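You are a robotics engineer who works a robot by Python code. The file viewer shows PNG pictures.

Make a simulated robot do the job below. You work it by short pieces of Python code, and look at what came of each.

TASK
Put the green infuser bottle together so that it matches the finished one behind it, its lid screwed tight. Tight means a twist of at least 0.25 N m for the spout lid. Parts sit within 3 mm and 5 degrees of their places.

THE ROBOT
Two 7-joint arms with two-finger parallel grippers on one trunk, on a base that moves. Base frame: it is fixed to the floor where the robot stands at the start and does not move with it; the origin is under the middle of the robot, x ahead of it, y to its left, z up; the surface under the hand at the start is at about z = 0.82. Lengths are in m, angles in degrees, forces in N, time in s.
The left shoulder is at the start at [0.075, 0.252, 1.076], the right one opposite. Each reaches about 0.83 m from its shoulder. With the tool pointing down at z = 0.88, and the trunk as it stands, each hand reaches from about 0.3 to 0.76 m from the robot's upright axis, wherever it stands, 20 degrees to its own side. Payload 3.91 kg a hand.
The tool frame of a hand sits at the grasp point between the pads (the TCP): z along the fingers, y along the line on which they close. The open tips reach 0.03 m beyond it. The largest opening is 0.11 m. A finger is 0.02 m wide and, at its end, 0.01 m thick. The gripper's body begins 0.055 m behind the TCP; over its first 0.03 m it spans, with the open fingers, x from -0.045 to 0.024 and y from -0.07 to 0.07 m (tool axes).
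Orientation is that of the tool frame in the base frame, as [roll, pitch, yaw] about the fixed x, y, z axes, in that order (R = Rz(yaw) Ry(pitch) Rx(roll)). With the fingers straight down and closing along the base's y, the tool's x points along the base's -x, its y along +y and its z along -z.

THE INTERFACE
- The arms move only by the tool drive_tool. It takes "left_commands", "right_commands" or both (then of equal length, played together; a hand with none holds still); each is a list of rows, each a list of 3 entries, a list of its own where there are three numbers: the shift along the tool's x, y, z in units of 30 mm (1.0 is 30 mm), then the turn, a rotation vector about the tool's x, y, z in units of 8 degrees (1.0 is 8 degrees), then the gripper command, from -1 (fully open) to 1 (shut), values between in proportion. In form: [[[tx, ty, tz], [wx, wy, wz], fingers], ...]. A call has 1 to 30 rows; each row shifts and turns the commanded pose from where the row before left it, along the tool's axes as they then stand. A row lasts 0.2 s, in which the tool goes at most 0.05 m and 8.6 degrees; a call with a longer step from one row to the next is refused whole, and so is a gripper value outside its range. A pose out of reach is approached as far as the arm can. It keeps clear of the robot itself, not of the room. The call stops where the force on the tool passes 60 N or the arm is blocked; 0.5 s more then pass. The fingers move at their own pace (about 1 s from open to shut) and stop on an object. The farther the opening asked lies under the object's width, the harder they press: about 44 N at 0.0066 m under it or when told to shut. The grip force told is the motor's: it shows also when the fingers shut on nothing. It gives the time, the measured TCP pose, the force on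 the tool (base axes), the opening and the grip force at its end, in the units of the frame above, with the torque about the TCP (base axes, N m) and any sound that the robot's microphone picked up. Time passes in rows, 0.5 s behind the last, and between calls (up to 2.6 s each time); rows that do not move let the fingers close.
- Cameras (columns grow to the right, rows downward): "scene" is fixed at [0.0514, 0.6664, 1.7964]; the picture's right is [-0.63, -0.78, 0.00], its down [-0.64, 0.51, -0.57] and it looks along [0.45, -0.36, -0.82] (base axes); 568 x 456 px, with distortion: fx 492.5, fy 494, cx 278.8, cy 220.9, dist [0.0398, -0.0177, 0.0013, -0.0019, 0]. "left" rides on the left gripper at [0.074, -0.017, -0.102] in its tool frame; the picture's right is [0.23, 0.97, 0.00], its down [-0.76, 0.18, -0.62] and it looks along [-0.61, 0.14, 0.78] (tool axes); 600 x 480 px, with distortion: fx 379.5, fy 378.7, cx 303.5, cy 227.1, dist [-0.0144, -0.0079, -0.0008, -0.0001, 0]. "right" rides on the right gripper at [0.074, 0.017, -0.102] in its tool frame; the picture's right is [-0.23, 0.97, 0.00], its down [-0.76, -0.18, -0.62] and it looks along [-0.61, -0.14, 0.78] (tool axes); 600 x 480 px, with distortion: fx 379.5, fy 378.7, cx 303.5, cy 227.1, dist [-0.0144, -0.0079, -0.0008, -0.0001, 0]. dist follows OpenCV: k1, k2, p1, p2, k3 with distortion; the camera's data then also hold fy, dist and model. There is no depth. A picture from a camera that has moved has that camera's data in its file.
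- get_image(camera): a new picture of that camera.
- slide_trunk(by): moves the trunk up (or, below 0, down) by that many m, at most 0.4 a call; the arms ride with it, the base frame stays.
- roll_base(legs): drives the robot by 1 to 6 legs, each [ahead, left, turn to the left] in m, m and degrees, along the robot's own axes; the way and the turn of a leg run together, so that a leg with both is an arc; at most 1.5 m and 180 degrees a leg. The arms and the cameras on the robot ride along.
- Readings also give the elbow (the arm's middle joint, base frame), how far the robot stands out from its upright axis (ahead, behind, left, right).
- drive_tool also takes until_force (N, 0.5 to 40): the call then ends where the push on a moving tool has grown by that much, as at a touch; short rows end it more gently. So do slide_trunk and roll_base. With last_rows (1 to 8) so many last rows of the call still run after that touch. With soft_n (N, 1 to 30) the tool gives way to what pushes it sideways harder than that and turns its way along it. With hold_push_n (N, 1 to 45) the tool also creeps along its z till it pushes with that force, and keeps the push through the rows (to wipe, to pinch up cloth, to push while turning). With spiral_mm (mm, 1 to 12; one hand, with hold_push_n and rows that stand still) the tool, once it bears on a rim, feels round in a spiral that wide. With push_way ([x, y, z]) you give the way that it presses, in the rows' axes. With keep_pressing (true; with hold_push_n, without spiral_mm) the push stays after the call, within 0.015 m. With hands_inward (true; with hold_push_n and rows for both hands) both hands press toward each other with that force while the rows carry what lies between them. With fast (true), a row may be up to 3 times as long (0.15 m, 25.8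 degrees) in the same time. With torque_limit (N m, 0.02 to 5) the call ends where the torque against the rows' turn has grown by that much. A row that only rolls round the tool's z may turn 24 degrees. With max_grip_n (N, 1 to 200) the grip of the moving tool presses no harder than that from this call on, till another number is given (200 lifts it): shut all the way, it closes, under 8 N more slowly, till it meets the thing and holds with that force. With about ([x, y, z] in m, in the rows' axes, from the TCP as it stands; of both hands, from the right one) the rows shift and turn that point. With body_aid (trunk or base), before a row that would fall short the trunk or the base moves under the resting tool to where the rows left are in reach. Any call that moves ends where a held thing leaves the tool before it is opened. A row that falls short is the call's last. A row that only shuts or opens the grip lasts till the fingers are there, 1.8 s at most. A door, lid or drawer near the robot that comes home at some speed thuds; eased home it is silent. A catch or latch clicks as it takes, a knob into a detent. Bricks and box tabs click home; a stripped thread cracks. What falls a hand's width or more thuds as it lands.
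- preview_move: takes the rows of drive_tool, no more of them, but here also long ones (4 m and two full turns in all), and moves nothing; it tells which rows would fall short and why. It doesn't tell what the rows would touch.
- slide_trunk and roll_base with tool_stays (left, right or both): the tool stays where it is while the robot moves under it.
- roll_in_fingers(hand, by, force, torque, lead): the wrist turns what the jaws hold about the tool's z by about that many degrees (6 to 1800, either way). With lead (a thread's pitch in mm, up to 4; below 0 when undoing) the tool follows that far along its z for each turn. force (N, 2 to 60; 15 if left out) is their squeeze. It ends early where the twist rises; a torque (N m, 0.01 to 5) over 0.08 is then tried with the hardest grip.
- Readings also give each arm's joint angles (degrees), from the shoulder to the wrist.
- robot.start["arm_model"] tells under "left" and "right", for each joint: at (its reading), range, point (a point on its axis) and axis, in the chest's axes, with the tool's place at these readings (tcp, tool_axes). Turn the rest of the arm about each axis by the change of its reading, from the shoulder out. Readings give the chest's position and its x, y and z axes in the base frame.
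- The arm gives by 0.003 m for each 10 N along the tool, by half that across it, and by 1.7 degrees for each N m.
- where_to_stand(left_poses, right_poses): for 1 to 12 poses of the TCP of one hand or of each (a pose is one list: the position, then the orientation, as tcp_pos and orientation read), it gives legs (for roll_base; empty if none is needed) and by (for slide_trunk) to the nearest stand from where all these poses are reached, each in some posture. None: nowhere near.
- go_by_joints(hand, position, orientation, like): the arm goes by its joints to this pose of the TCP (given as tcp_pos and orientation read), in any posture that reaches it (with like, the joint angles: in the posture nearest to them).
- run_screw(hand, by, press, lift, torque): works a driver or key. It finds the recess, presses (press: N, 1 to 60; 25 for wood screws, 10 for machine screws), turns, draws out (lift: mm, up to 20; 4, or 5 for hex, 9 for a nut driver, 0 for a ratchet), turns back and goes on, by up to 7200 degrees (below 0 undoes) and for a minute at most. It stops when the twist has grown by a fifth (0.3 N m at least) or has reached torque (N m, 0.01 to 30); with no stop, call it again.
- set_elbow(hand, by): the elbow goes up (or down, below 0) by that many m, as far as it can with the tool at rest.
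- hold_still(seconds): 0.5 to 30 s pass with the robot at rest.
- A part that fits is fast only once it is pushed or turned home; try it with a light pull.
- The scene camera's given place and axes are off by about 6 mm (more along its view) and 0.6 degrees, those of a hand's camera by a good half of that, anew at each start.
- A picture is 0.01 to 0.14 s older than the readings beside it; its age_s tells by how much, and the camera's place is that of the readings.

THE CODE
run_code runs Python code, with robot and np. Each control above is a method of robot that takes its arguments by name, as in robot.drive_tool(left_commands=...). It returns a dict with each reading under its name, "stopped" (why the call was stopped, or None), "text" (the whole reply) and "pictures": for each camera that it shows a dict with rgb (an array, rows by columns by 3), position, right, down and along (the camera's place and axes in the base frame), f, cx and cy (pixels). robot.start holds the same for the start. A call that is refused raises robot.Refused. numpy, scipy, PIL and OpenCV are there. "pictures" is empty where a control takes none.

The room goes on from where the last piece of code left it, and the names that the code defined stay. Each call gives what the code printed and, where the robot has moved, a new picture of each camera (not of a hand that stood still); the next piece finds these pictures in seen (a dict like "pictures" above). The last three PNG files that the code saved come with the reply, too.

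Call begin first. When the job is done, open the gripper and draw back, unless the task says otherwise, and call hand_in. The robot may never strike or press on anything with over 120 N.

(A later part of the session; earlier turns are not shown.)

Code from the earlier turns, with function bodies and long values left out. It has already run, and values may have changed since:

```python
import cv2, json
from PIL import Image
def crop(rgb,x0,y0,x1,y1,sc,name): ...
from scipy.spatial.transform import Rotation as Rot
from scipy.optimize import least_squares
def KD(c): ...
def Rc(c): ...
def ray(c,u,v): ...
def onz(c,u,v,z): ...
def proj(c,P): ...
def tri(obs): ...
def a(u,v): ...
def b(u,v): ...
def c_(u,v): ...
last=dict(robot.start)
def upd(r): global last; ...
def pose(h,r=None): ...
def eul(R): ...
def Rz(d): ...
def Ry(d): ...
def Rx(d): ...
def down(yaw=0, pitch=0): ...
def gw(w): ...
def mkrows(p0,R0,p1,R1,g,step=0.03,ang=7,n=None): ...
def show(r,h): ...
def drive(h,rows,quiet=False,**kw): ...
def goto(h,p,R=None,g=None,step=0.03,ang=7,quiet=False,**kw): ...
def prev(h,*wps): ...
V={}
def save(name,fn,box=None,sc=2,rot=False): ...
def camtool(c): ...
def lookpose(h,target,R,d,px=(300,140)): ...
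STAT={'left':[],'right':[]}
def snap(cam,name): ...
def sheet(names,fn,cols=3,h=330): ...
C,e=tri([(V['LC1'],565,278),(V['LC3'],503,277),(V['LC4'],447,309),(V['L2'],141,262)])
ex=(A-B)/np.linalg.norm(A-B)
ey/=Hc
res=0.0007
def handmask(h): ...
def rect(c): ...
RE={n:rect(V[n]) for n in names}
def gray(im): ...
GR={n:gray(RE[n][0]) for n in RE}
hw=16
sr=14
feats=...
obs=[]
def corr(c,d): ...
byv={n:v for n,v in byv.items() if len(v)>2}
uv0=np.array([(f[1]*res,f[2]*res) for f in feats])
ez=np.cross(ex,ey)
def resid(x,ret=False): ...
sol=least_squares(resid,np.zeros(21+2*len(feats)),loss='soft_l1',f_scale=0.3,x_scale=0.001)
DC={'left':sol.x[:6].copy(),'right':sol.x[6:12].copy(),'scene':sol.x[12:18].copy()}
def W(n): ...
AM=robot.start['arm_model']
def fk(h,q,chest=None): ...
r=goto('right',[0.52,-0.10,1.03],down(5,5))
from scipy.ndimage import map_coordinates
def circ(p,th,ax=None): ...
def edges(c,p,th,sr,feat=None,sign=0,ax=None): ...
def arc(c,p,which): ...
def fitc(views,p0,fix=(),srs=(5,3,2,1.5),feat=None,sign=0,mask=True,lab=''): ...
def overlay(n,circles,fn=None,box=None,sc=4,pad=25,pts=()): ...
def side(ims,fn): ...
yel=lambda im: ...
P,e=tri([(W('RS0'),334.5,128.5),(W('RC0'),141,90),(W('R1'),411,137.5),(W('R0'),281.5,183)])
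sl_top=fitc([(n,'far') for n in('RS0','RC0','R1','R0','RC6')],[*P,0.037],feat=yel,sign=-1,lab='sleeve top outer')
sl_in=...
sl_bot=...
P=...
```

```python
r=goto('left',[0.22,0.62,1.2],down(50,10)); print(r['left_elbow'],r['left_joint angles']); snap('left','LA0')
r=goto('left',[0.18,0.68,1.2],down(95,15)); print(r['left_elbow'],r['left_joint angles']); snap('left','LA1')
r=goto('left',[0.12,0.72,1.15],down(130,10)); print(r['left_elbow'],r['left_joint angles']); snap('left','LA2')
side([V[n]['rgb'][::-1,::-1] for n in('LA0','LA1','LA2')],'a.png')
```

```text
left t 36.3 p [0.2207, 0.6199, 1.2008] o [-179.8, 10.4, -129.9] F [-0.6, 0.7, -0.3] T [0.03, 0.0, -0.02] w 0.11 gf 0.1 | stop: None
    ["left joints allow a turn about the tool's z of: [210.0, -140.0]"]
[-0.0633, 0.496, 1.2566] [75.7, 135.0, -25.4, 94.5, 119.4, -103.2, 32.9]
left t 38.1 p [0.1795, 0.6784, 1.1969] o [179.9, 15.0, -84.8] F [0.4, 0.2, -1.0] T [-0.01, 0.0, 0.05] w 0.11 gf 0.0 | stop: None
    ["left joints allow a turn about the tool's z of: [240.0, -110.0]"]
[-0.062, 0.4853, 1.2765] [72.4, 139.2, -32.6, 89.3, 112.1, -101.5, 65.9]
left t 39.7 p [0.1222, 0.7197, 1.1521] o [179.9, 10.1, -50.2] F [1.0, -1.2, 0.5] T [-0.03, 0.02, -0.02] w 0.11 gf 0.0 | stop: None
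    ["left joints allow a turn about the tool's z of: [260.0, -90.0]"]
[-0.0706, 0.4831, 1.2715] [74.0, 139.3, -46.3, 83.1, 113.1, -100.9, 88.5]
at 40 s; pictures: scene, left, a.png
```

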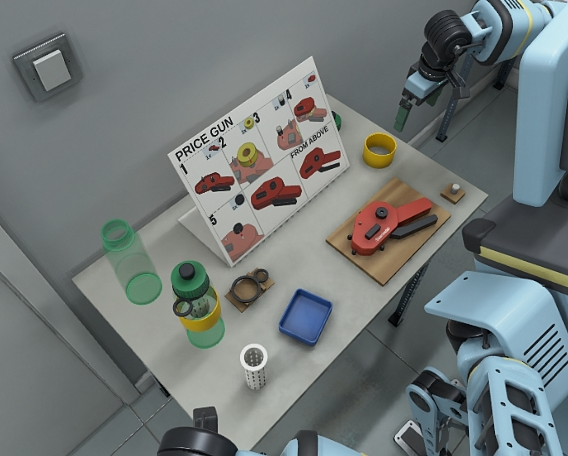

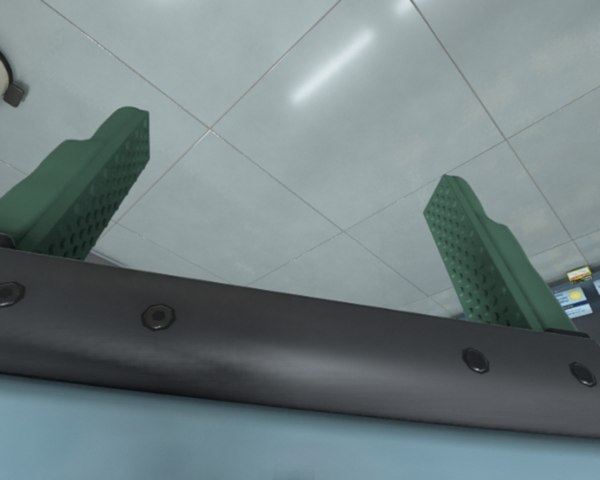

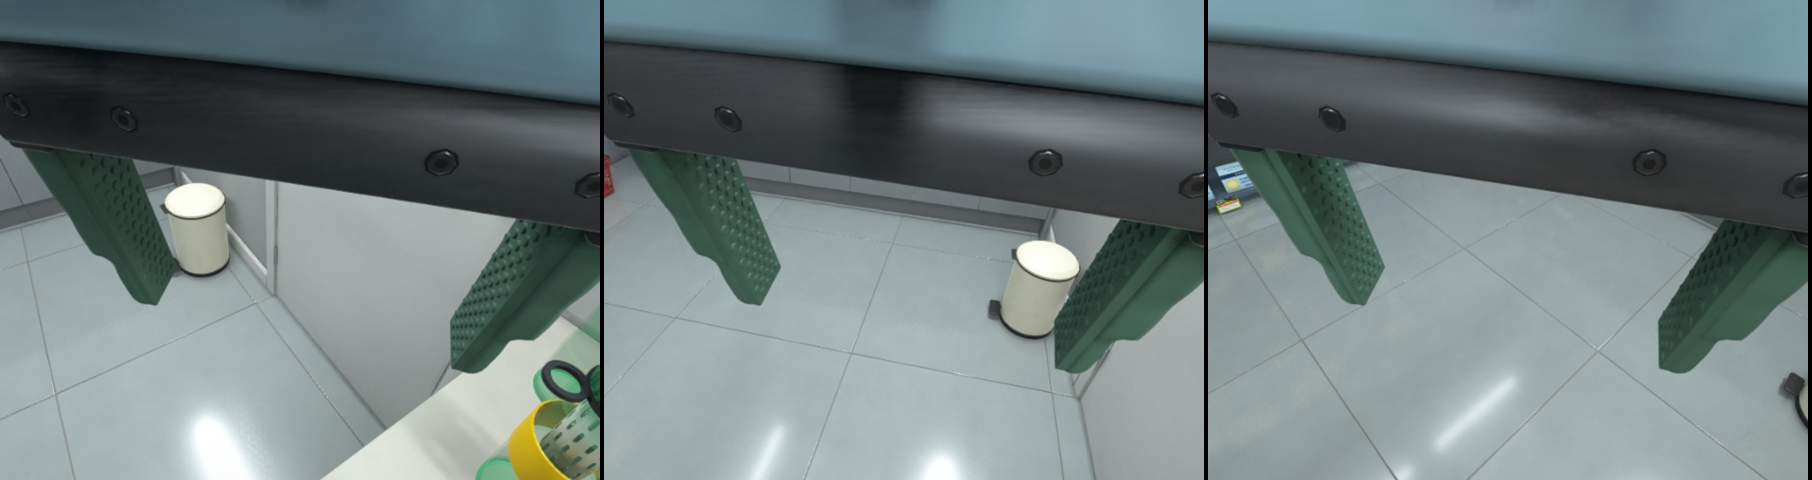

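```python
print('bin',onz(W('LA1'),600-(1028-604),480-335,0))
goto('left',[0.12,0.72,1.15],down(20,0),ang=8,quiet=True)
r=goto('left',[0.12,0.70,1.05],down(-70,0),ang=8); print(r['left_elbow'],r['left_joint angles']); snap('left','LB0')
Image.fromarray(V['LB0']['rgb'][:330][::-1,::-1]).resize((1200,660),Image.LANCZOS).save('a.png')
```

```text
bin [0.4589 1.8625 0.    ]
left t 45.8 p [0.1205, 0.7001, 1.0513] o [179.9, 0.1, 110.0] F [1.0, -0.5, 1.5] T [0.03, 0.0, 0.0] w 0.11 gf 0.1 | stop: None
    ["left joints allow a turn about the tool's z of: [70.0, -290.0]"]
[-0.1119, 0.5172, 1.1601] [101.6, 132.6, -60.1, 94.6, 104.8, -103.4, -102.7]
at 46 s; pictures: scene, left, a.png
```

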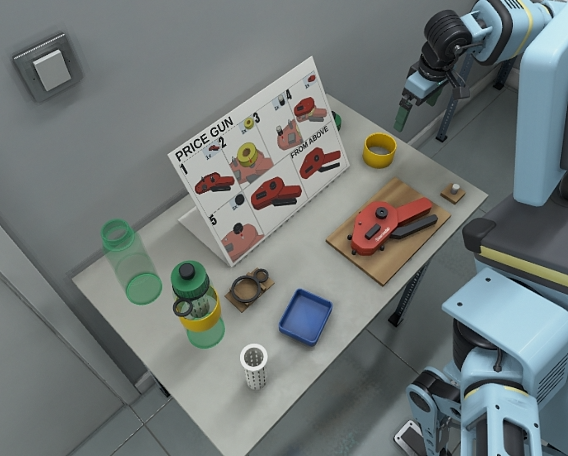

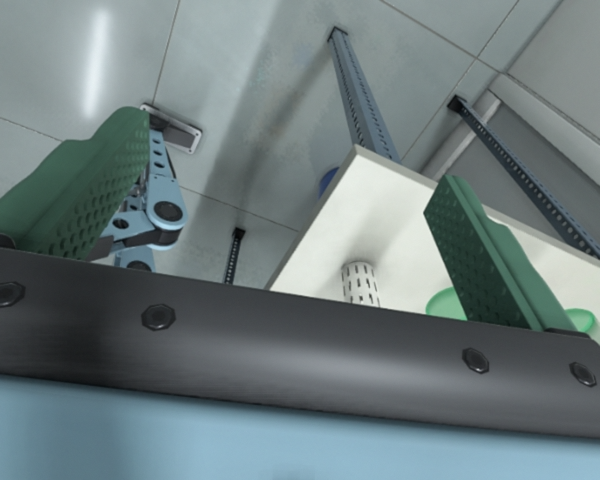

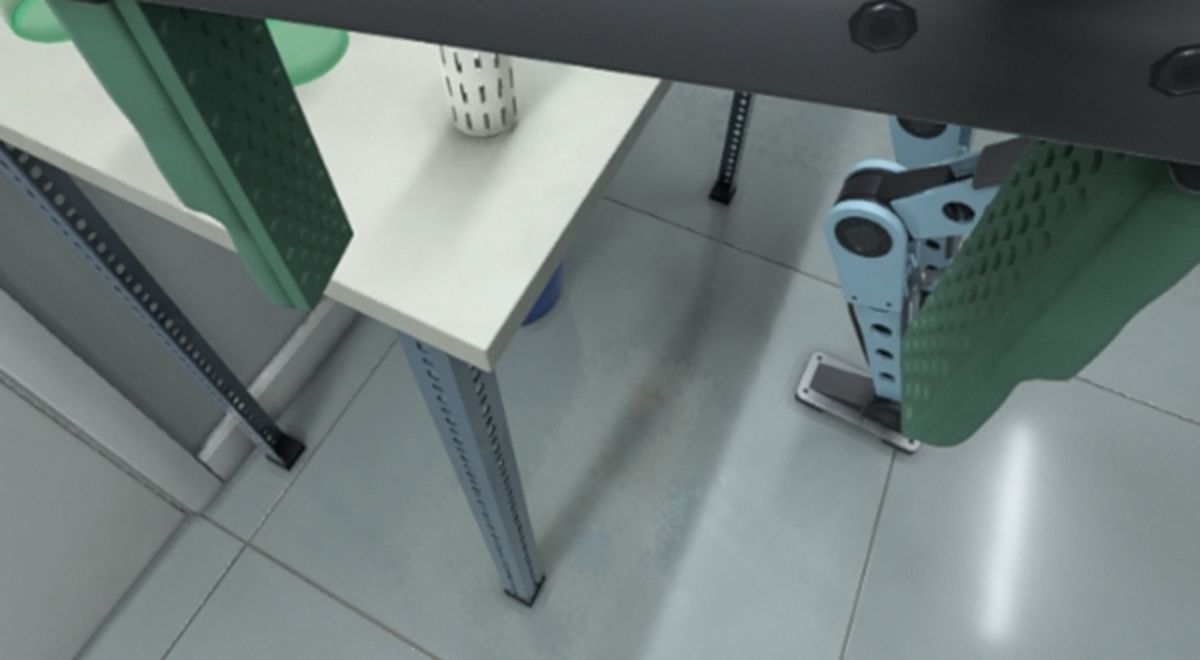

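```python
goto('left',[0.2,0.68,1.12],down(-35,20),quiet=True)
R=down(-28,58); P=lookpose('left',[0.46,0.545,1.03],R,0.26); print(P)
r=goto('left',P,R); print(r['left_elbow'],r['left_joint angles']); snap('left','LD0')
R=down(-35,58); P=lookpose('left',[0.46,0.545,0.96],R,0.34); print(P)
r=goto('left',P,R); print(r['left_elbow'],r['left_joint angles']); snap('left','LD1')
def up(n,fn,box=(130,0,480,320),sc=3.3):
    x0,y0,x1,y1=box
    Image.fromarray(V[n]['rgb'][y0:y1,x0:x1][::-1,::-1]).resize((int((x1-x0)*sc),int((y1-y0)*sc)),Image.LANCZOS).save(fn)
up('LD0','a.png');up('LD1','b.png')
```

```text
[0.3405 0.6018 1.0703]
left t 49.1 p [0.3432, 0.6029, 1.0695] o [-179.9, 57.9, 151.9] F [0.2, -0.1, -0.3] T [0.0, -0.04, -0.03] w 0.11 gf 0.1 | stop: None
    ["left joints allow a turn about the tool's z of: [130.0, -240.0]"]
[-0.0699, 0.5517, 1.1111] [112.5, 121.4, -70.4, 100.4, 141.7, -62.8, -54.9]
[0.2794 0.6554 1.0098]
left t 50.4 p [0.278, 0.6561, 1.0081] o [-179.9, 58.2, 144.7] F [-0.2, 1.3, 0.4] T [0.0, -0.01, -0.03] w 0.11 gf 0.1 | stop: None
    ["left joints allow a turn about the tool's z of: [110.0, -260.0]"]
[-0.0827, 0.5483, 1.086] [119.2, 123.7, -84.1, 87.8, 147.0, -76.3, -76.2]
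at 50 s; pictures: scene, left, a.png, b.png
```

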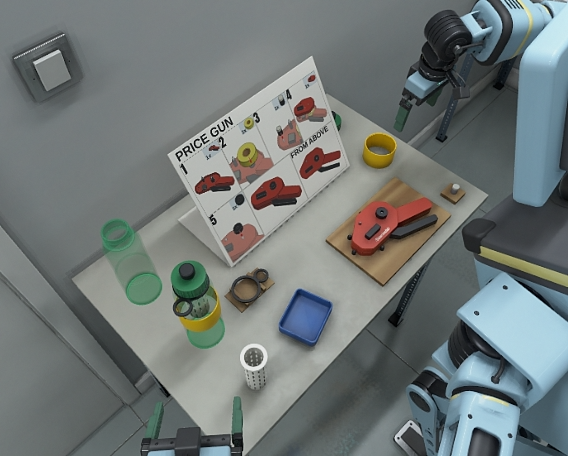

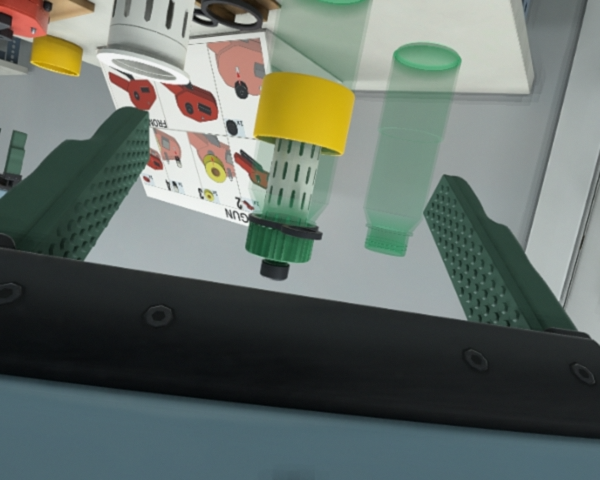

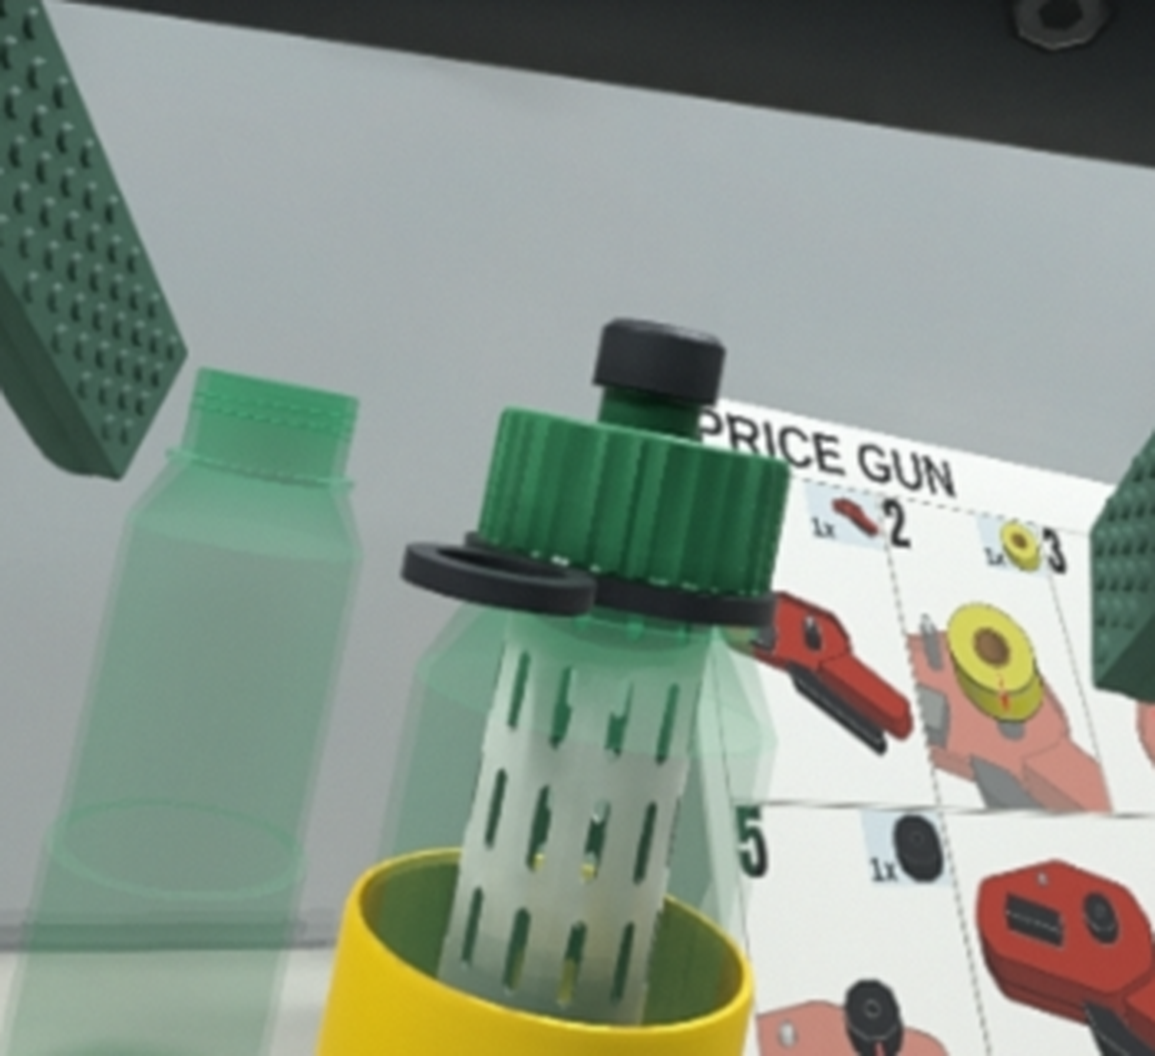

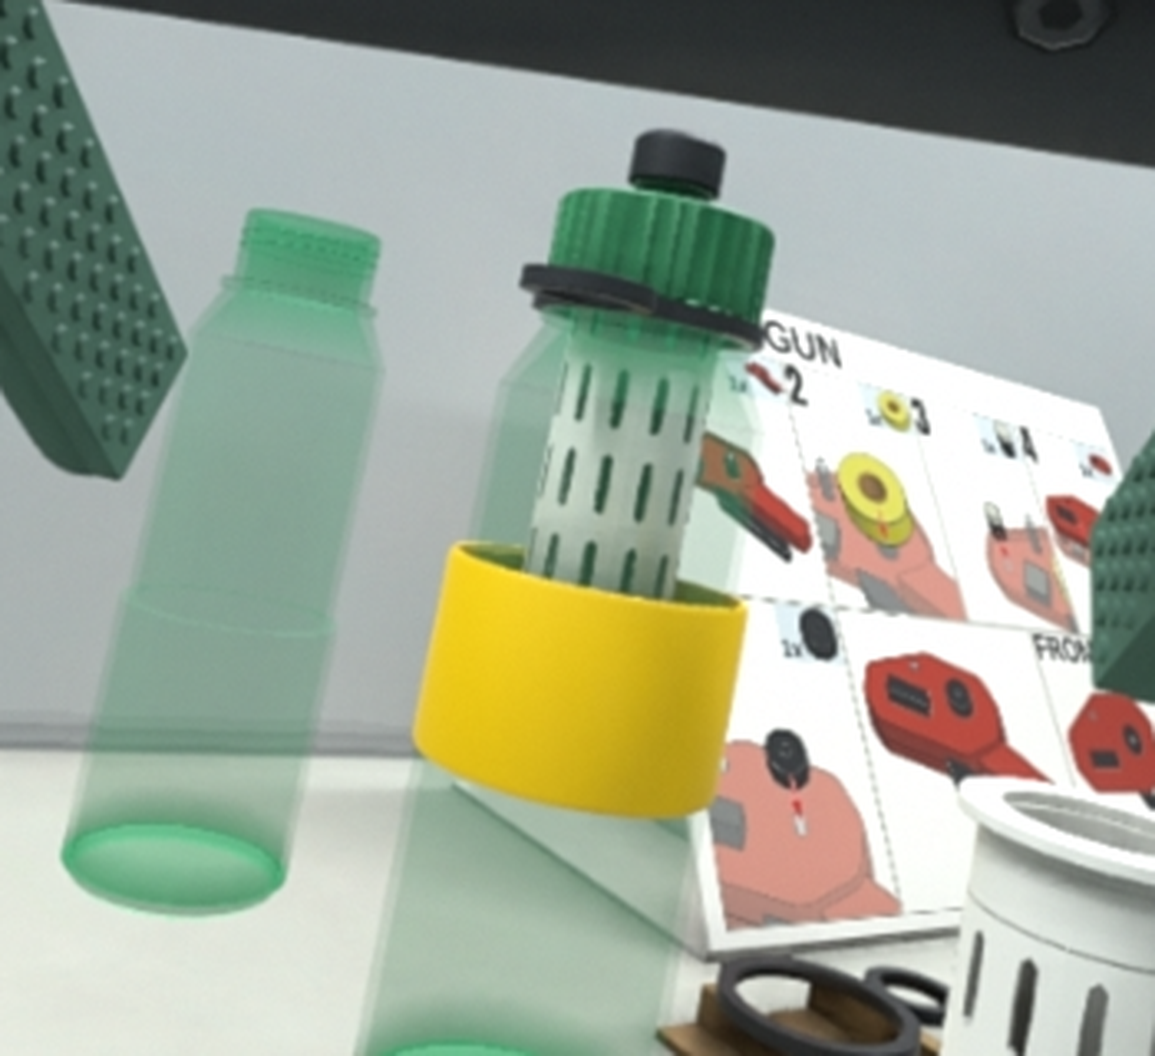

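```python
def U(x,y,box=(130,0,480,320),sc=3.3): return (box[2]-x/sc-0.5, box[3]-y/sc-0.5)
P,e=tri([(W('LD0'),*U(662,330)),(W('L1'),100+521/3-.33,600/3-.33),(W('L2'),100+592/3-.33,164/3-.33)]);print('ref spout',P,e)
ref_lid=fitc([('L1','all'),('L2','all')],[P[0],P[1],P[2]-0.02,0.0275],lab='ref lid top')
P2,e=tri([(W('LD0'),*U(280,384)),(W('LD1'),*U(313,226)),(W('L2'),100+643/3-.33,670/3-.33)]);print('bottle mouth',P2,e)
def sideview(n,xy,z0,z1,hw=0.06,ppm=6,fn=None,grid=True):
    c=W(n); d=np.array(xy)-c['position'][:2]; d/=np.linalg.norm(d); rt=np.array([d[1],-d[0],0])
    u,z=np.meshgrid(np.arange(-hw,hw,0.001/ppm),np.arange(z1,z0,-0.001/ppm))
    Pw=np.array([xy[0],xy[1],0])+u[...,None]*rt+z[...,None]*np.array([0,0,1.])
    uv=proj(c,Pw.reshape(-1,3)).reshape(*u.shape,2).astype(np.float32)
    im=cv2.remap(c['rgb'],uv[...,0],uv[...,1],cv2.INTER_CUBIC)
    if grid:
        for zz in np.arange(np.ceil(z0*100),z1*100):
            y=int(round((z1-zz/100)*1000*ppm)); cv2.line(im,(0,y),(25,y),(255,0,0),1); cv2.putText(im,'%.2f'%(zz/100),(27,y+4),0,0.4,(255,0,0),1)
            for uu in np.arange(-np.floor(hw*100),hw*100):
                cv2.circle(im,(int(round((uu/100+hw)*1000*ppm)),y),1 if uu else 2,(255,0,0),-1)
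    if fn: Image.fromarray(im).save(fn)
    return im
side([sideview('LD0',ref_lid[:2],0.95,1.10),sideview('LD0',P2[:2],0.95,1.10)],'a.png')
side([sideview('LD1',ref_lid[:2],0.81,1.10,ppm=4),sideview('LD1',P2[:2],0.81,1.10,ppm=4)],'b.png')
```

```text
ref spout [0.4627 0.5438 1.0835] [array([-1.8, -1.2]), array([1.5, 1.1]), array([-0.2,  0.1])]
ref lid top circle [0.4621 0.5438 1.0658 0.0294] n 132 med 0.37
bottle mouth [0.6291 0.5968 1.0573] [array([-0.1,  0.8]), array([-0.2, -0.8]), array([0.4, 0.1])]
at 50 s; pictures: a.png, b.png
```

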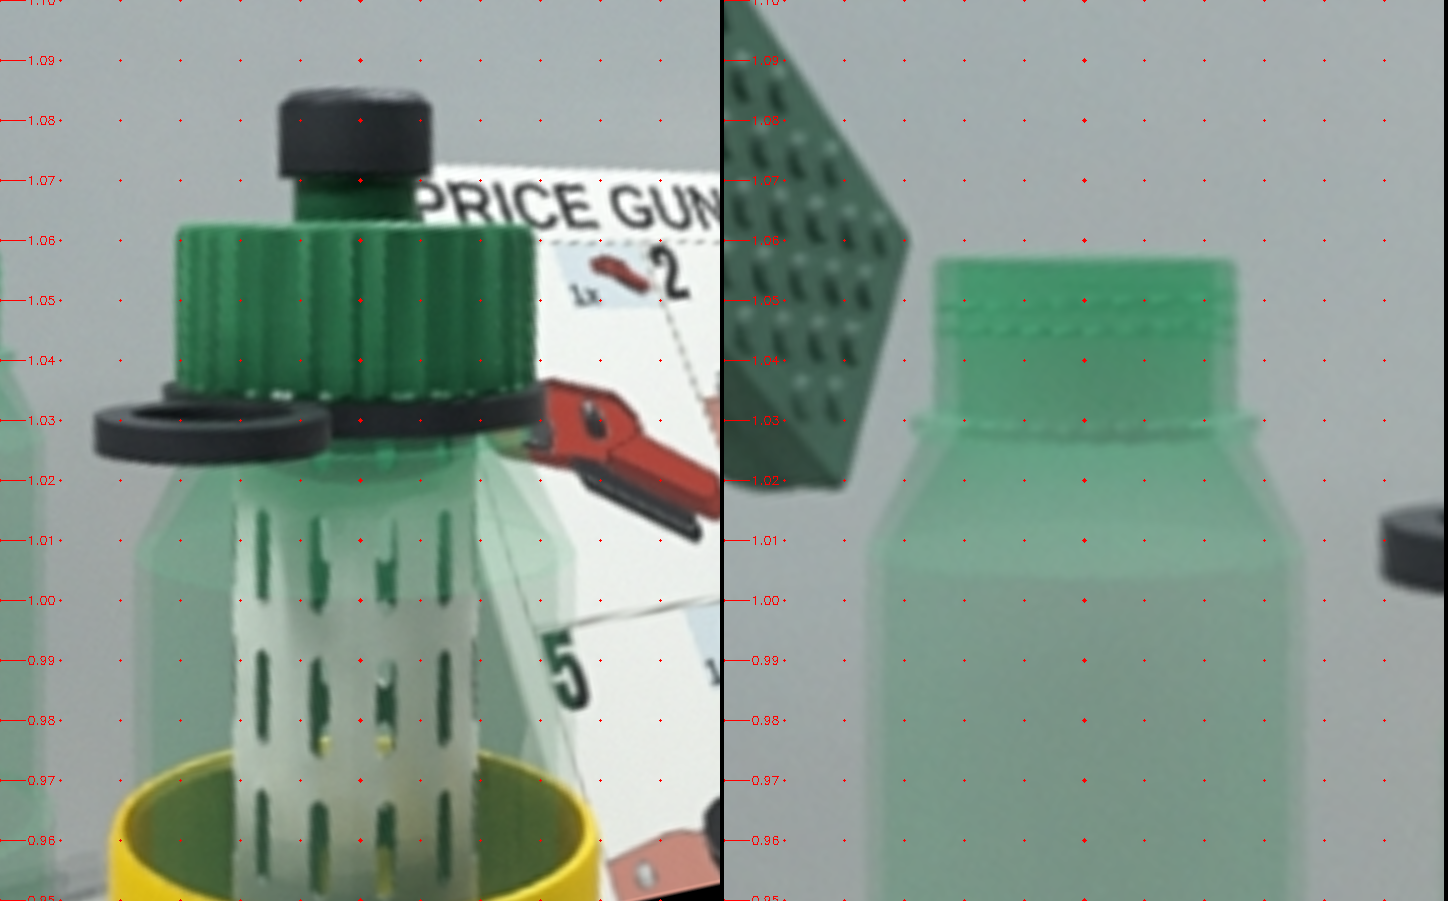

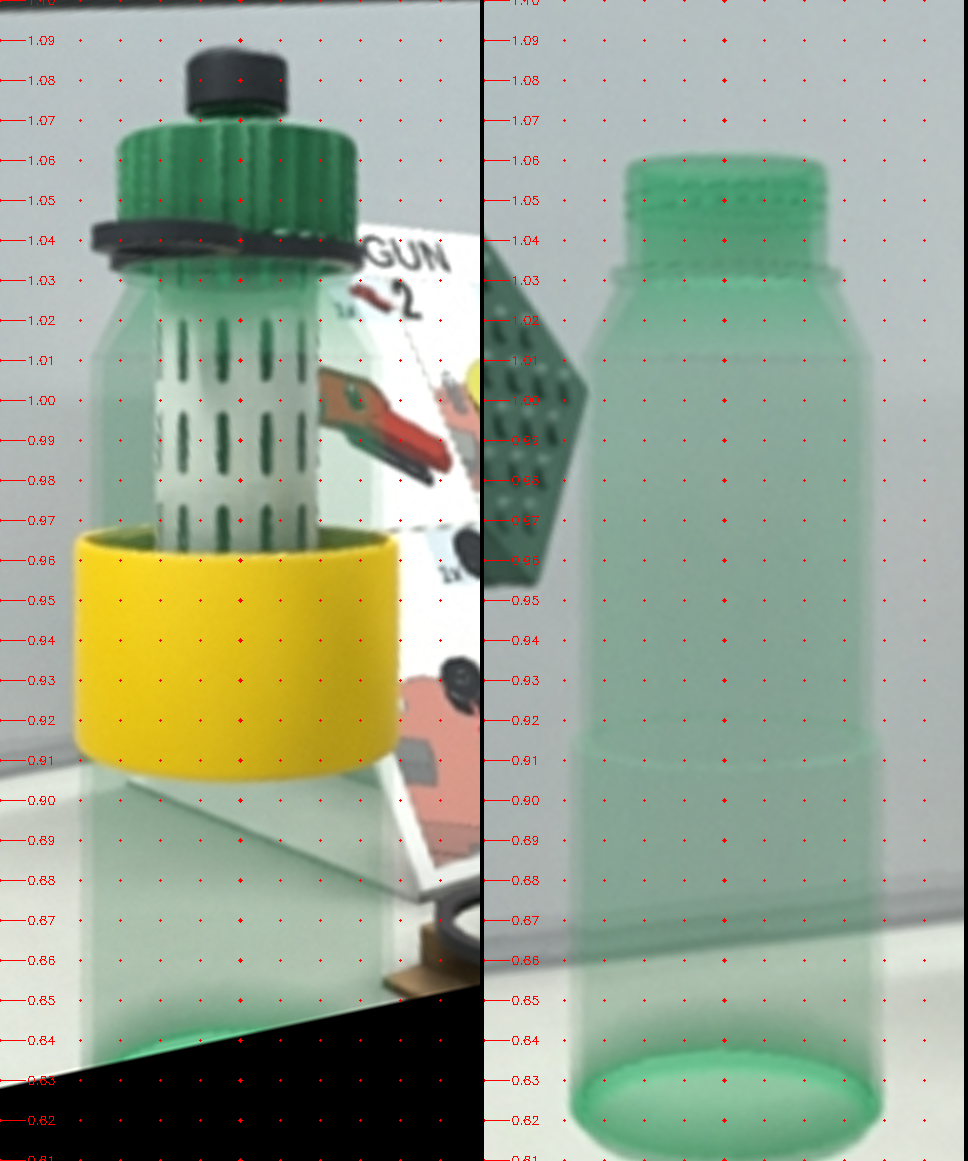

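```python
goto('left',[0.28,0.62,1.09],down(-25,25),quiet=True)
r=goto('left',[0.305,0.52,1.04],down(0,0)); print(r['left_elbow'],r['left_joint angles']); snap('left','LE0')
r=goto('left',[0.31,0.53,1.04],down(-70,0)); print(r['left_elbow'],r['left_joint angles']); snap('left','LE1')
goto('left',[0.31,0.44,1.04],down(-10,10),quiet=True)
r=goto('left',[0.43,0.38,0.98],down(10,5)); print(r['left_elbow'],r['left_joint angles']); snap('left','LE2')
save('LE0','a.png',(180,0,440,260),4);save('LE1','b.png',(180,0,440,260),4);save('LE2','c.png',(180,20,480,280),4)
```

```text
left t 53.4 p [0.3051, 0.523, 1.0416] o [179.4, -0.3, 179.8] F [0.3, 0.4, 0.2] T [0.03, 0.02, 0.02] w 0.11 gf 0.1 | stop: None
    ["left joints allow a turn about the tool's z of: [190.0, -180.0]"]
[-0.0027, 0.5211, 1.2571] [61.8, 128.2, -28.7, 116.8, 121.7, -82.5, 5.0]
left t 55.8 p [0.3098, 0.5271, 1.0376] o [-179.9, 0.4, 109.9] F [0.2, -0.5, 0.2] T [0.01, 0.01, -0.03] w 0.11 gf 0.1 | stop: None
    ["left joints allow a turn about the tool's z of: [110.0, -250.0]"]
[0.0043, 0.5555, 1.1992] [71.9, 117.6, -30.1, 115.3, 114.8, -92.7, -60.4]
left t 59.6 p [0.4284, 0.3819, 0.9793] o [179.8, 4.9, -170.3] F [1.1, 0.4, -0.4] T [-0.02, -0.05, -0.01] w 0.11 gf 0.1 | stop: None
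    ["left joints allow a turn about the tool's z of: [220.0, -140.0]"]
[0.1522, 0.4976, 1.2911] [18.4, 132.2, 7.0, 120.2, 120.1, -60.1, 41.2]
at 60 s; pictures: scene, left, a.png, b.png, c.png
```

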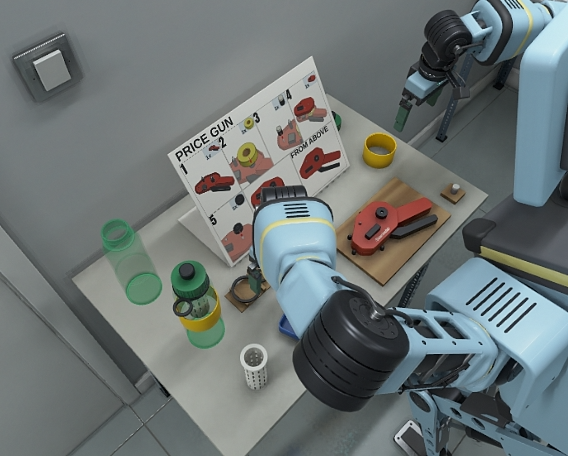

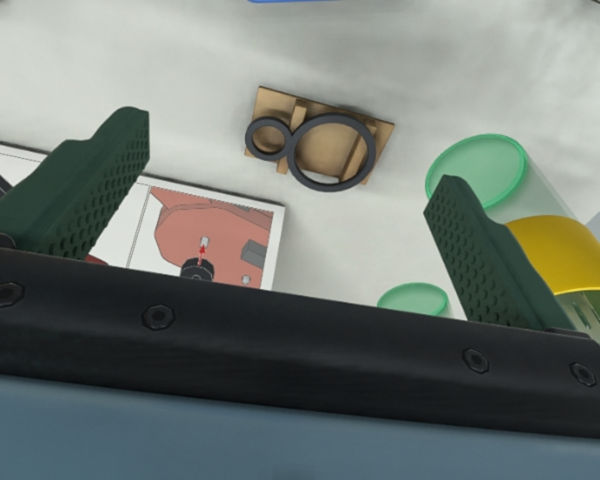

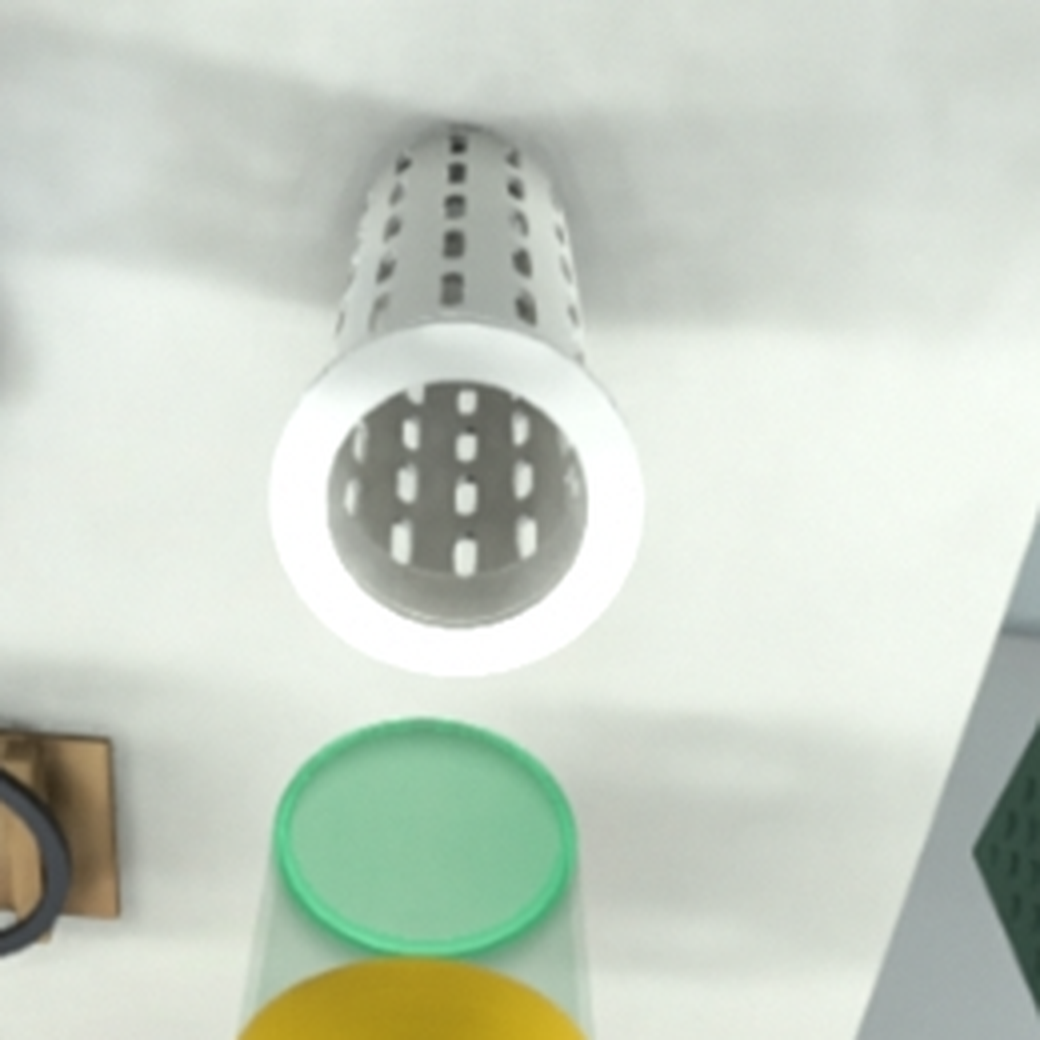

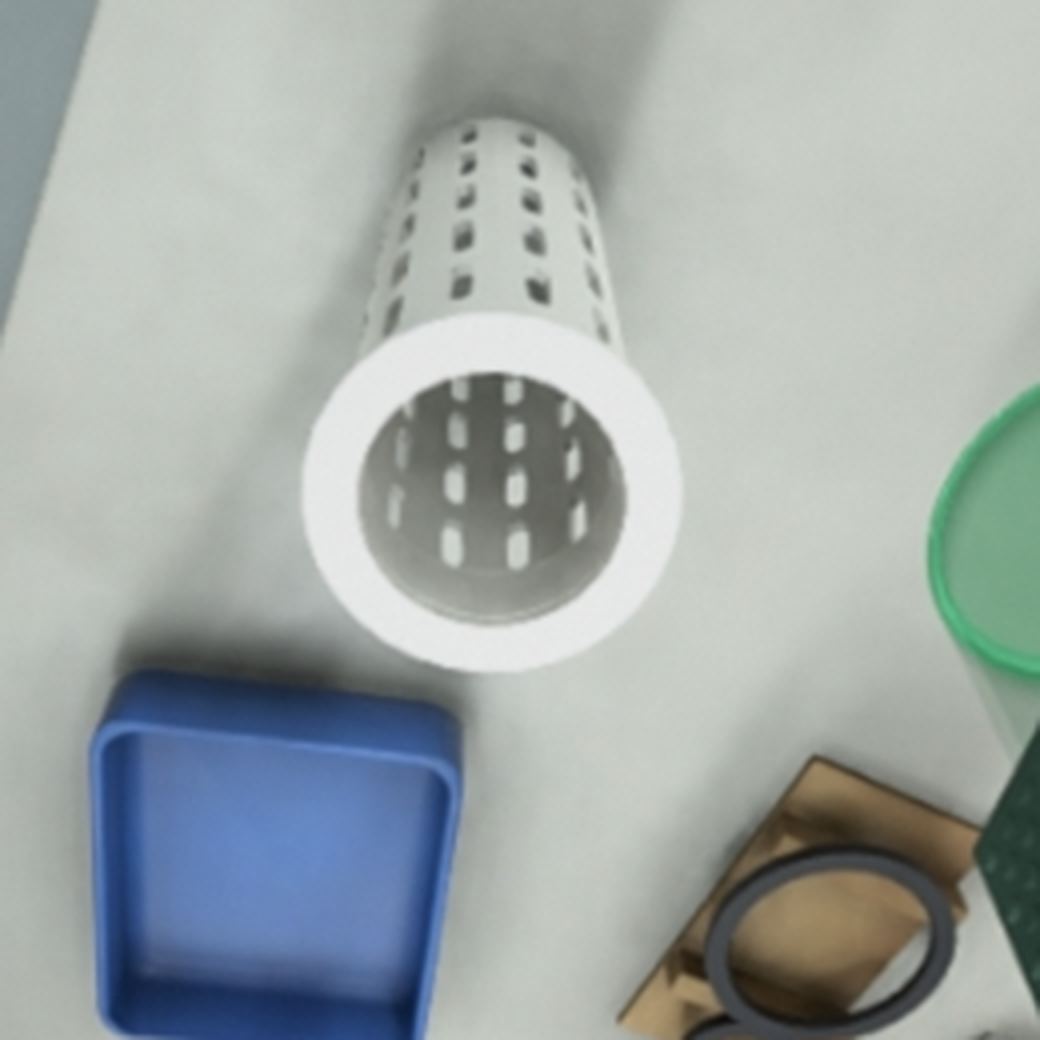

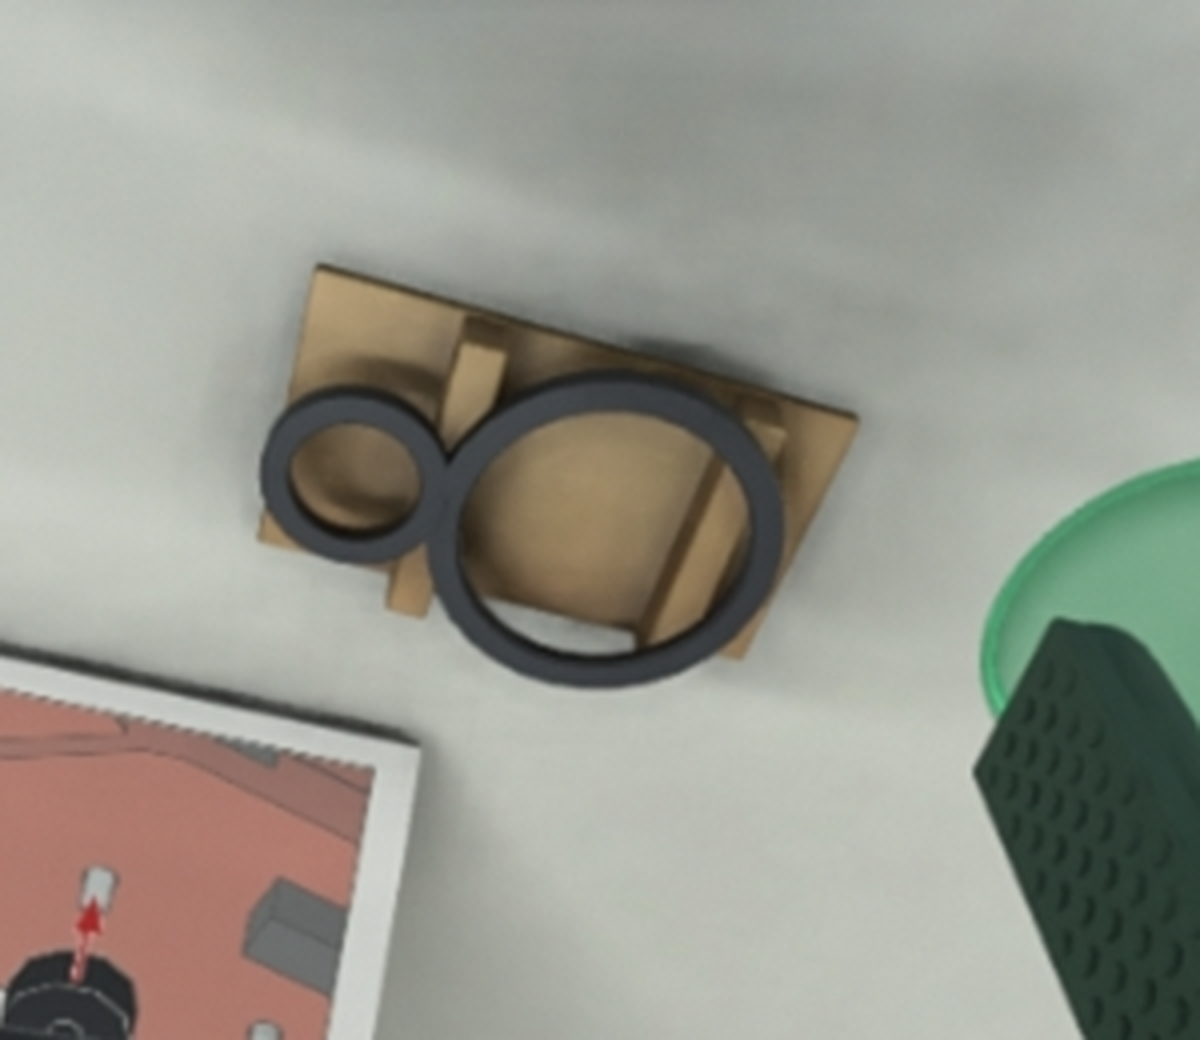

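```python
goto('left',[0.38,0.40,1.17],down(0,0),quiet=True)
lum=lambda im:im.mean(2)
P,e=tri([(W('LE0'),180+457/4-.37,502/4-.37),(W('LE1'),180+492/4-.37,497/4-.37),(W('L0'),*b(699,309))]);print(P,e)
bk_in=fitc(['LE0','LE1','L0'],[*P,0.0175],feat=lum,sign=1,lab='basket inner')
bk_out=fitc(['LE0','LE1','L0'],[*bk_in[:3],0.0255],fix=(2,),feat=lum,sign=-1,lab='basket flange')
P,e=tri([(W('LE2'),180+607/4-.37,20+533/4-.37),(W('L1'),100+287/3-.33,172/3-.33),(W('L0'),*b(262,538)),(W('LE1'),180+830/4,945/4)]);print(P,e)
lp_out=fitc([(n,'far') for n in('LE2','L1','L0','LE1','LC5','RC2')],[P[0],P[1],P[2]+0.002,0.0315],feat=lum,sign=1,lab='loop outer')
lp_in=fitc([(n,'near') for n in('LE2','L1','L0','LE1','LC5','RC2')],[*lp_out[:3],0.026],fix=(0,1,2),feat=lum,sign=1,lab='loop inner')
P=onz(W('LE2'),180+356/4,20+478/4,lp_out[2])
lp_sm=fitc([(n,'far') for n in('LE2','L1','L0','LC5','RC2')],[*P,0.0165],fix=(2,),feat=lum,sign=1,lab='loop small')
side([overlay('LE0',[bk_in,bk_out,[*bk_in[:2],0.822,0.02]]),overlay('LE2',[lp_out,lp_in,lp_sm],sc=5)],'a.png')
side([sideview('LD1',bk_in[:2],0.90,0.98,hw=0.04,ppm=10)],'b.png')
P,e=tri([(W('L1'),100+671/3-.33,438/3-.33),(W('L0'),*b(787,858)),(W('LD0'),*U(498,566))]);print('ref loop small',P,e,np.degrees(np.arctan2(P[1]-ref_lid[1],P[0]-ref_lid[0])),np.linalg.norm(P[:2]-ref_lid[:2]))
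print('loop dir',np.degrees(np.arctan2(lp_sm[1]-lp_out[1],lp_sm[0]-lp_out[0])))
```

```text
[0.3159 0.5224 0.9509] [array([-1. , -1.6]), array([-0.4, -0.8]), array([0.2, 1.3])]
basket inner circle [0.3157 0.5229 0.9558 0.0169] n 207 med 0.11
basket flange circle [0.3159 0.5229 0.9558 0.024 ] n 202 med 0.26
[0.4812 0.4259 0.8385] [array([-1.1, -0.2]), array([ 0.4, -0.6]), array([0.5, 1.5]), array([-1.4, -0.4])]
loop outer circle [0.4824 0.4259 0.8407 0.0319] n 188 med 0.27
loop inner circle [0.4824 0.4259 0.8407 0.0262] n 20 med 0.57
loop small circle [0.4864 0.3818 0.8407 0.0181] n 134 med 0.5
ref loop small [0.4334 0.5786 1.0348] [array([ 1.4, -0.5]), array([-0.2,  1.4]), array([-1.9, -1.7])] 129.45325234613316 0.04506889630007213
loop dir -84.80715306174561
at 61 s; pictures: scene, left, a.png, b.png
```

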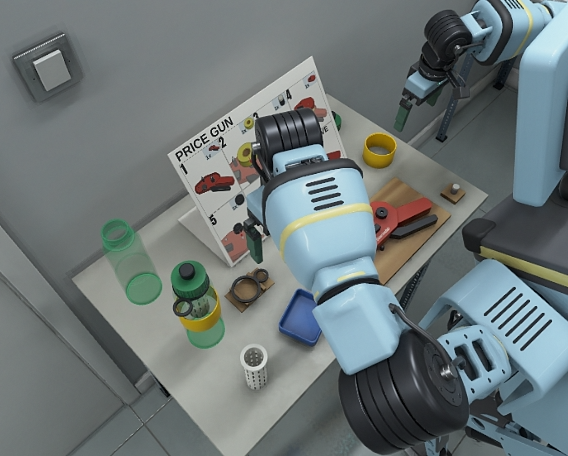

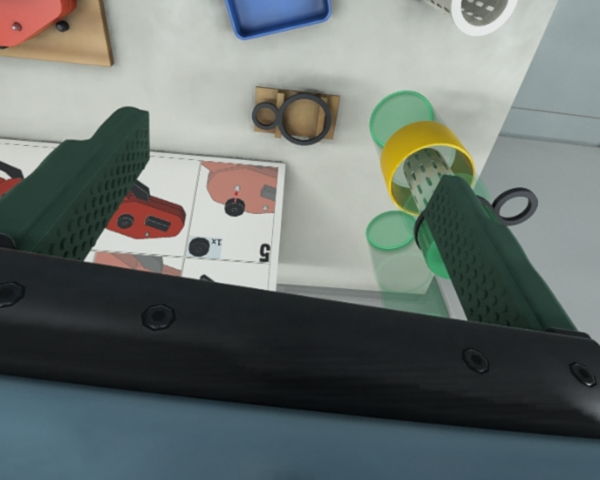

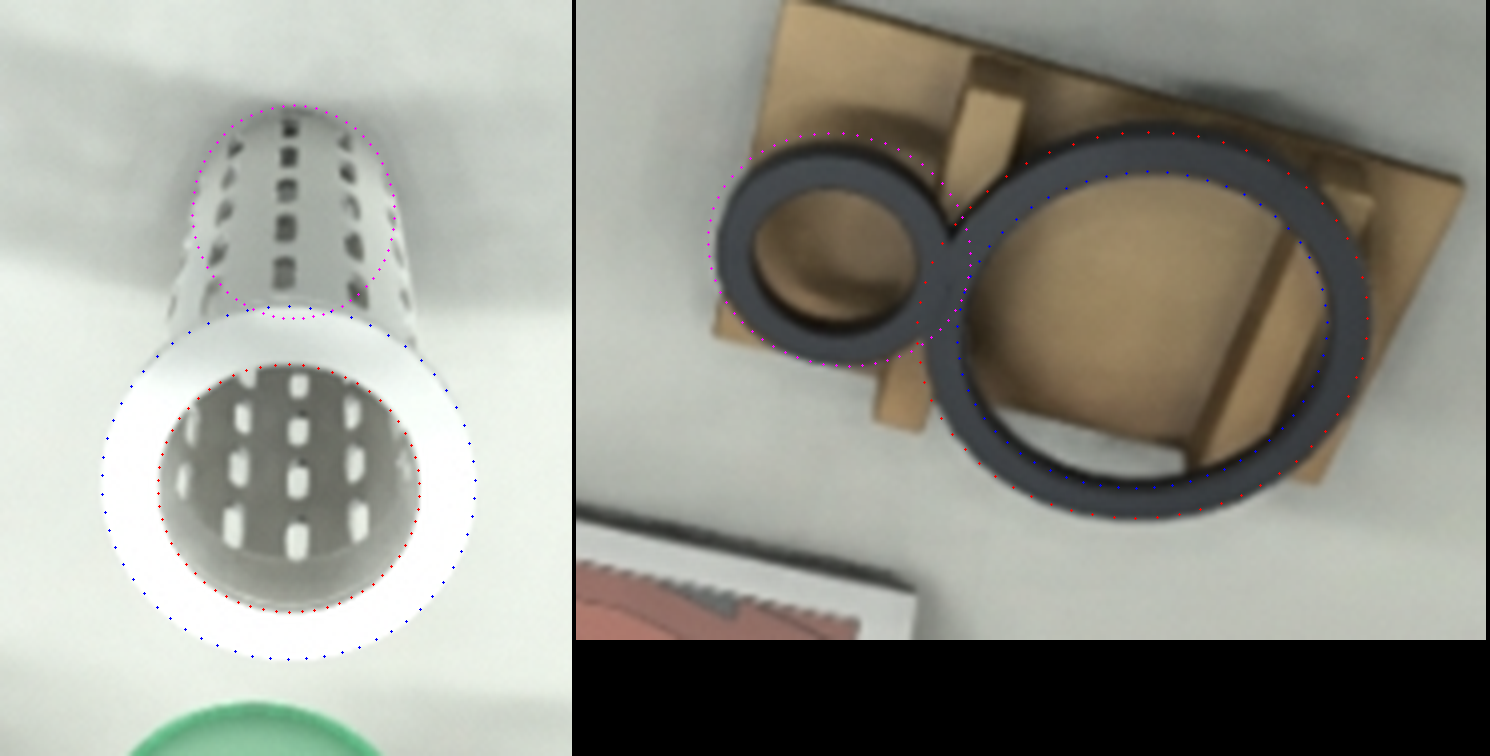

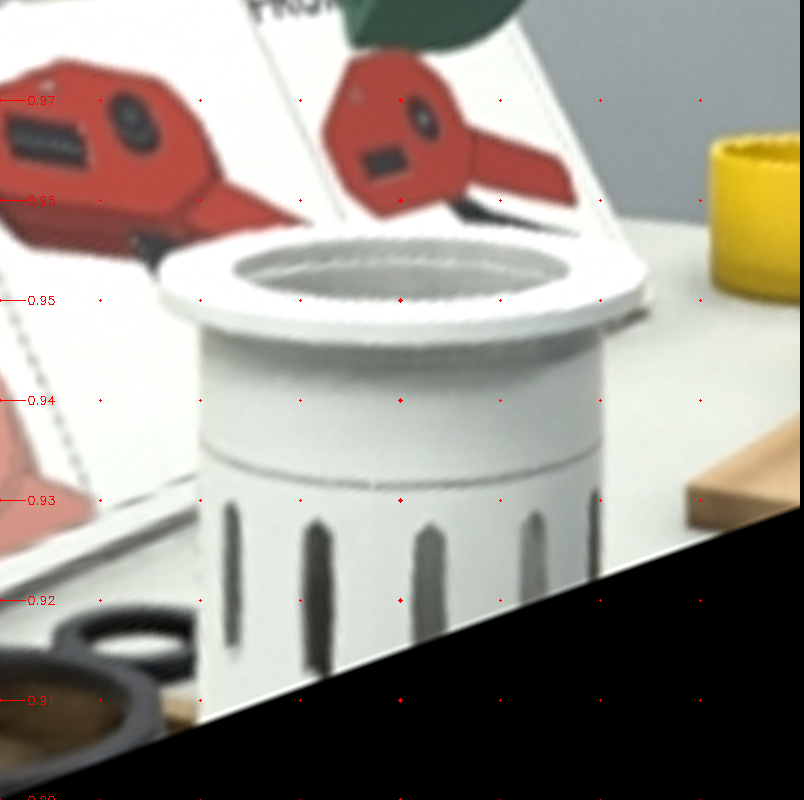

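```python
def chest(r=None):
    r=r or last
    return np.array(r['chest position']),np.array(r['chest axes']).T
def info():
    for k in('trunk travel left (down, up)','robot x, y, heading','stands out','chest position','chest axes','left_tcp_pos','left_orientation','left_joint angles','left_elbow','right_tcp_pos','right_orientation','right_joint angles','right_elbow'): print('  ',k,last[k])
TR={}
TR[0]=chest()
for s,by in((0.08,0.08),(0.16,0.08)):
    r=upd(robot.slide_trunk(by=by)); print(r['stopped']); info(); TR[s]=chest()
```

```text
None
   trunk travel left (down, up) [-0.42, 0.094]
   robot x, y, heading [-0.0014, 0.0013, -0.2]
   stands out [0.562, 0.282, 0.583, 0.435]
   chest position [0.0395, 0.0001, 1.1674]
   chest axes [[0.9091, 0.0, -0.4167], [0.0, 1.0, 0.0], [0.4167, 0.0, 0.9091]]
   left_tcp_pos [0.3818, 0.3976, 1.2495]
   left_orientation [-180.0, -0.2, -180.0]
   left_joint angles [21.1, 128.9, 24.8, 101.3, 132.5, -98.3, 24.6]
   left_elbow [0.0973, 0.5033, 1.3775]
   right_tcp_pos [0.5212, -0.1, 1.1059]
   right_orientation [-179.9, 5.2, -174.8]
   right_joint angles [121.5, 24.4, -75.8, 91.4, -87.9, 104.4, -117.7]
   right_elbow [0.371, -0.3625, 1.2046]
None
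   trunk travel left (down, up) [-0.5, 0.014]
   robot x, y, heading [-0.0013, 0.0013, -0.2]
   stands out [0.565, 0.28, 0.569, 0.416]
   chest position [-0.0022, -0.0, 1.2493]
   chest axes [[0.9818, -0.0001, -0.1897], [0.0001, 1.0, -0.0001], [0.1897, 0.0001, 0.9818]]
   left_tcp_pos [0.3827, 0.3981, 1.3282]
   left_orientation [-180.0, -0.3, -180.0]
   left_joint angles [-1.4, 132.1, 27.7, 94.3, 132.0, -95.9, 21.8]
   left_elbow [0.0952, 0.4899, 1.4685]
   right_tcp_pos [0.5224, -0.0994, 1.1854]
   right_orientation [179.9, 4.8, -174.8]
   right_joint angles [106.8, 20.6, -76.3, 80.2, -91.2, 103.7, -125.6]
   right_elbow [0.3349, -0.3393, 1.29]
at 65 s; pictures: scene, right, left
```

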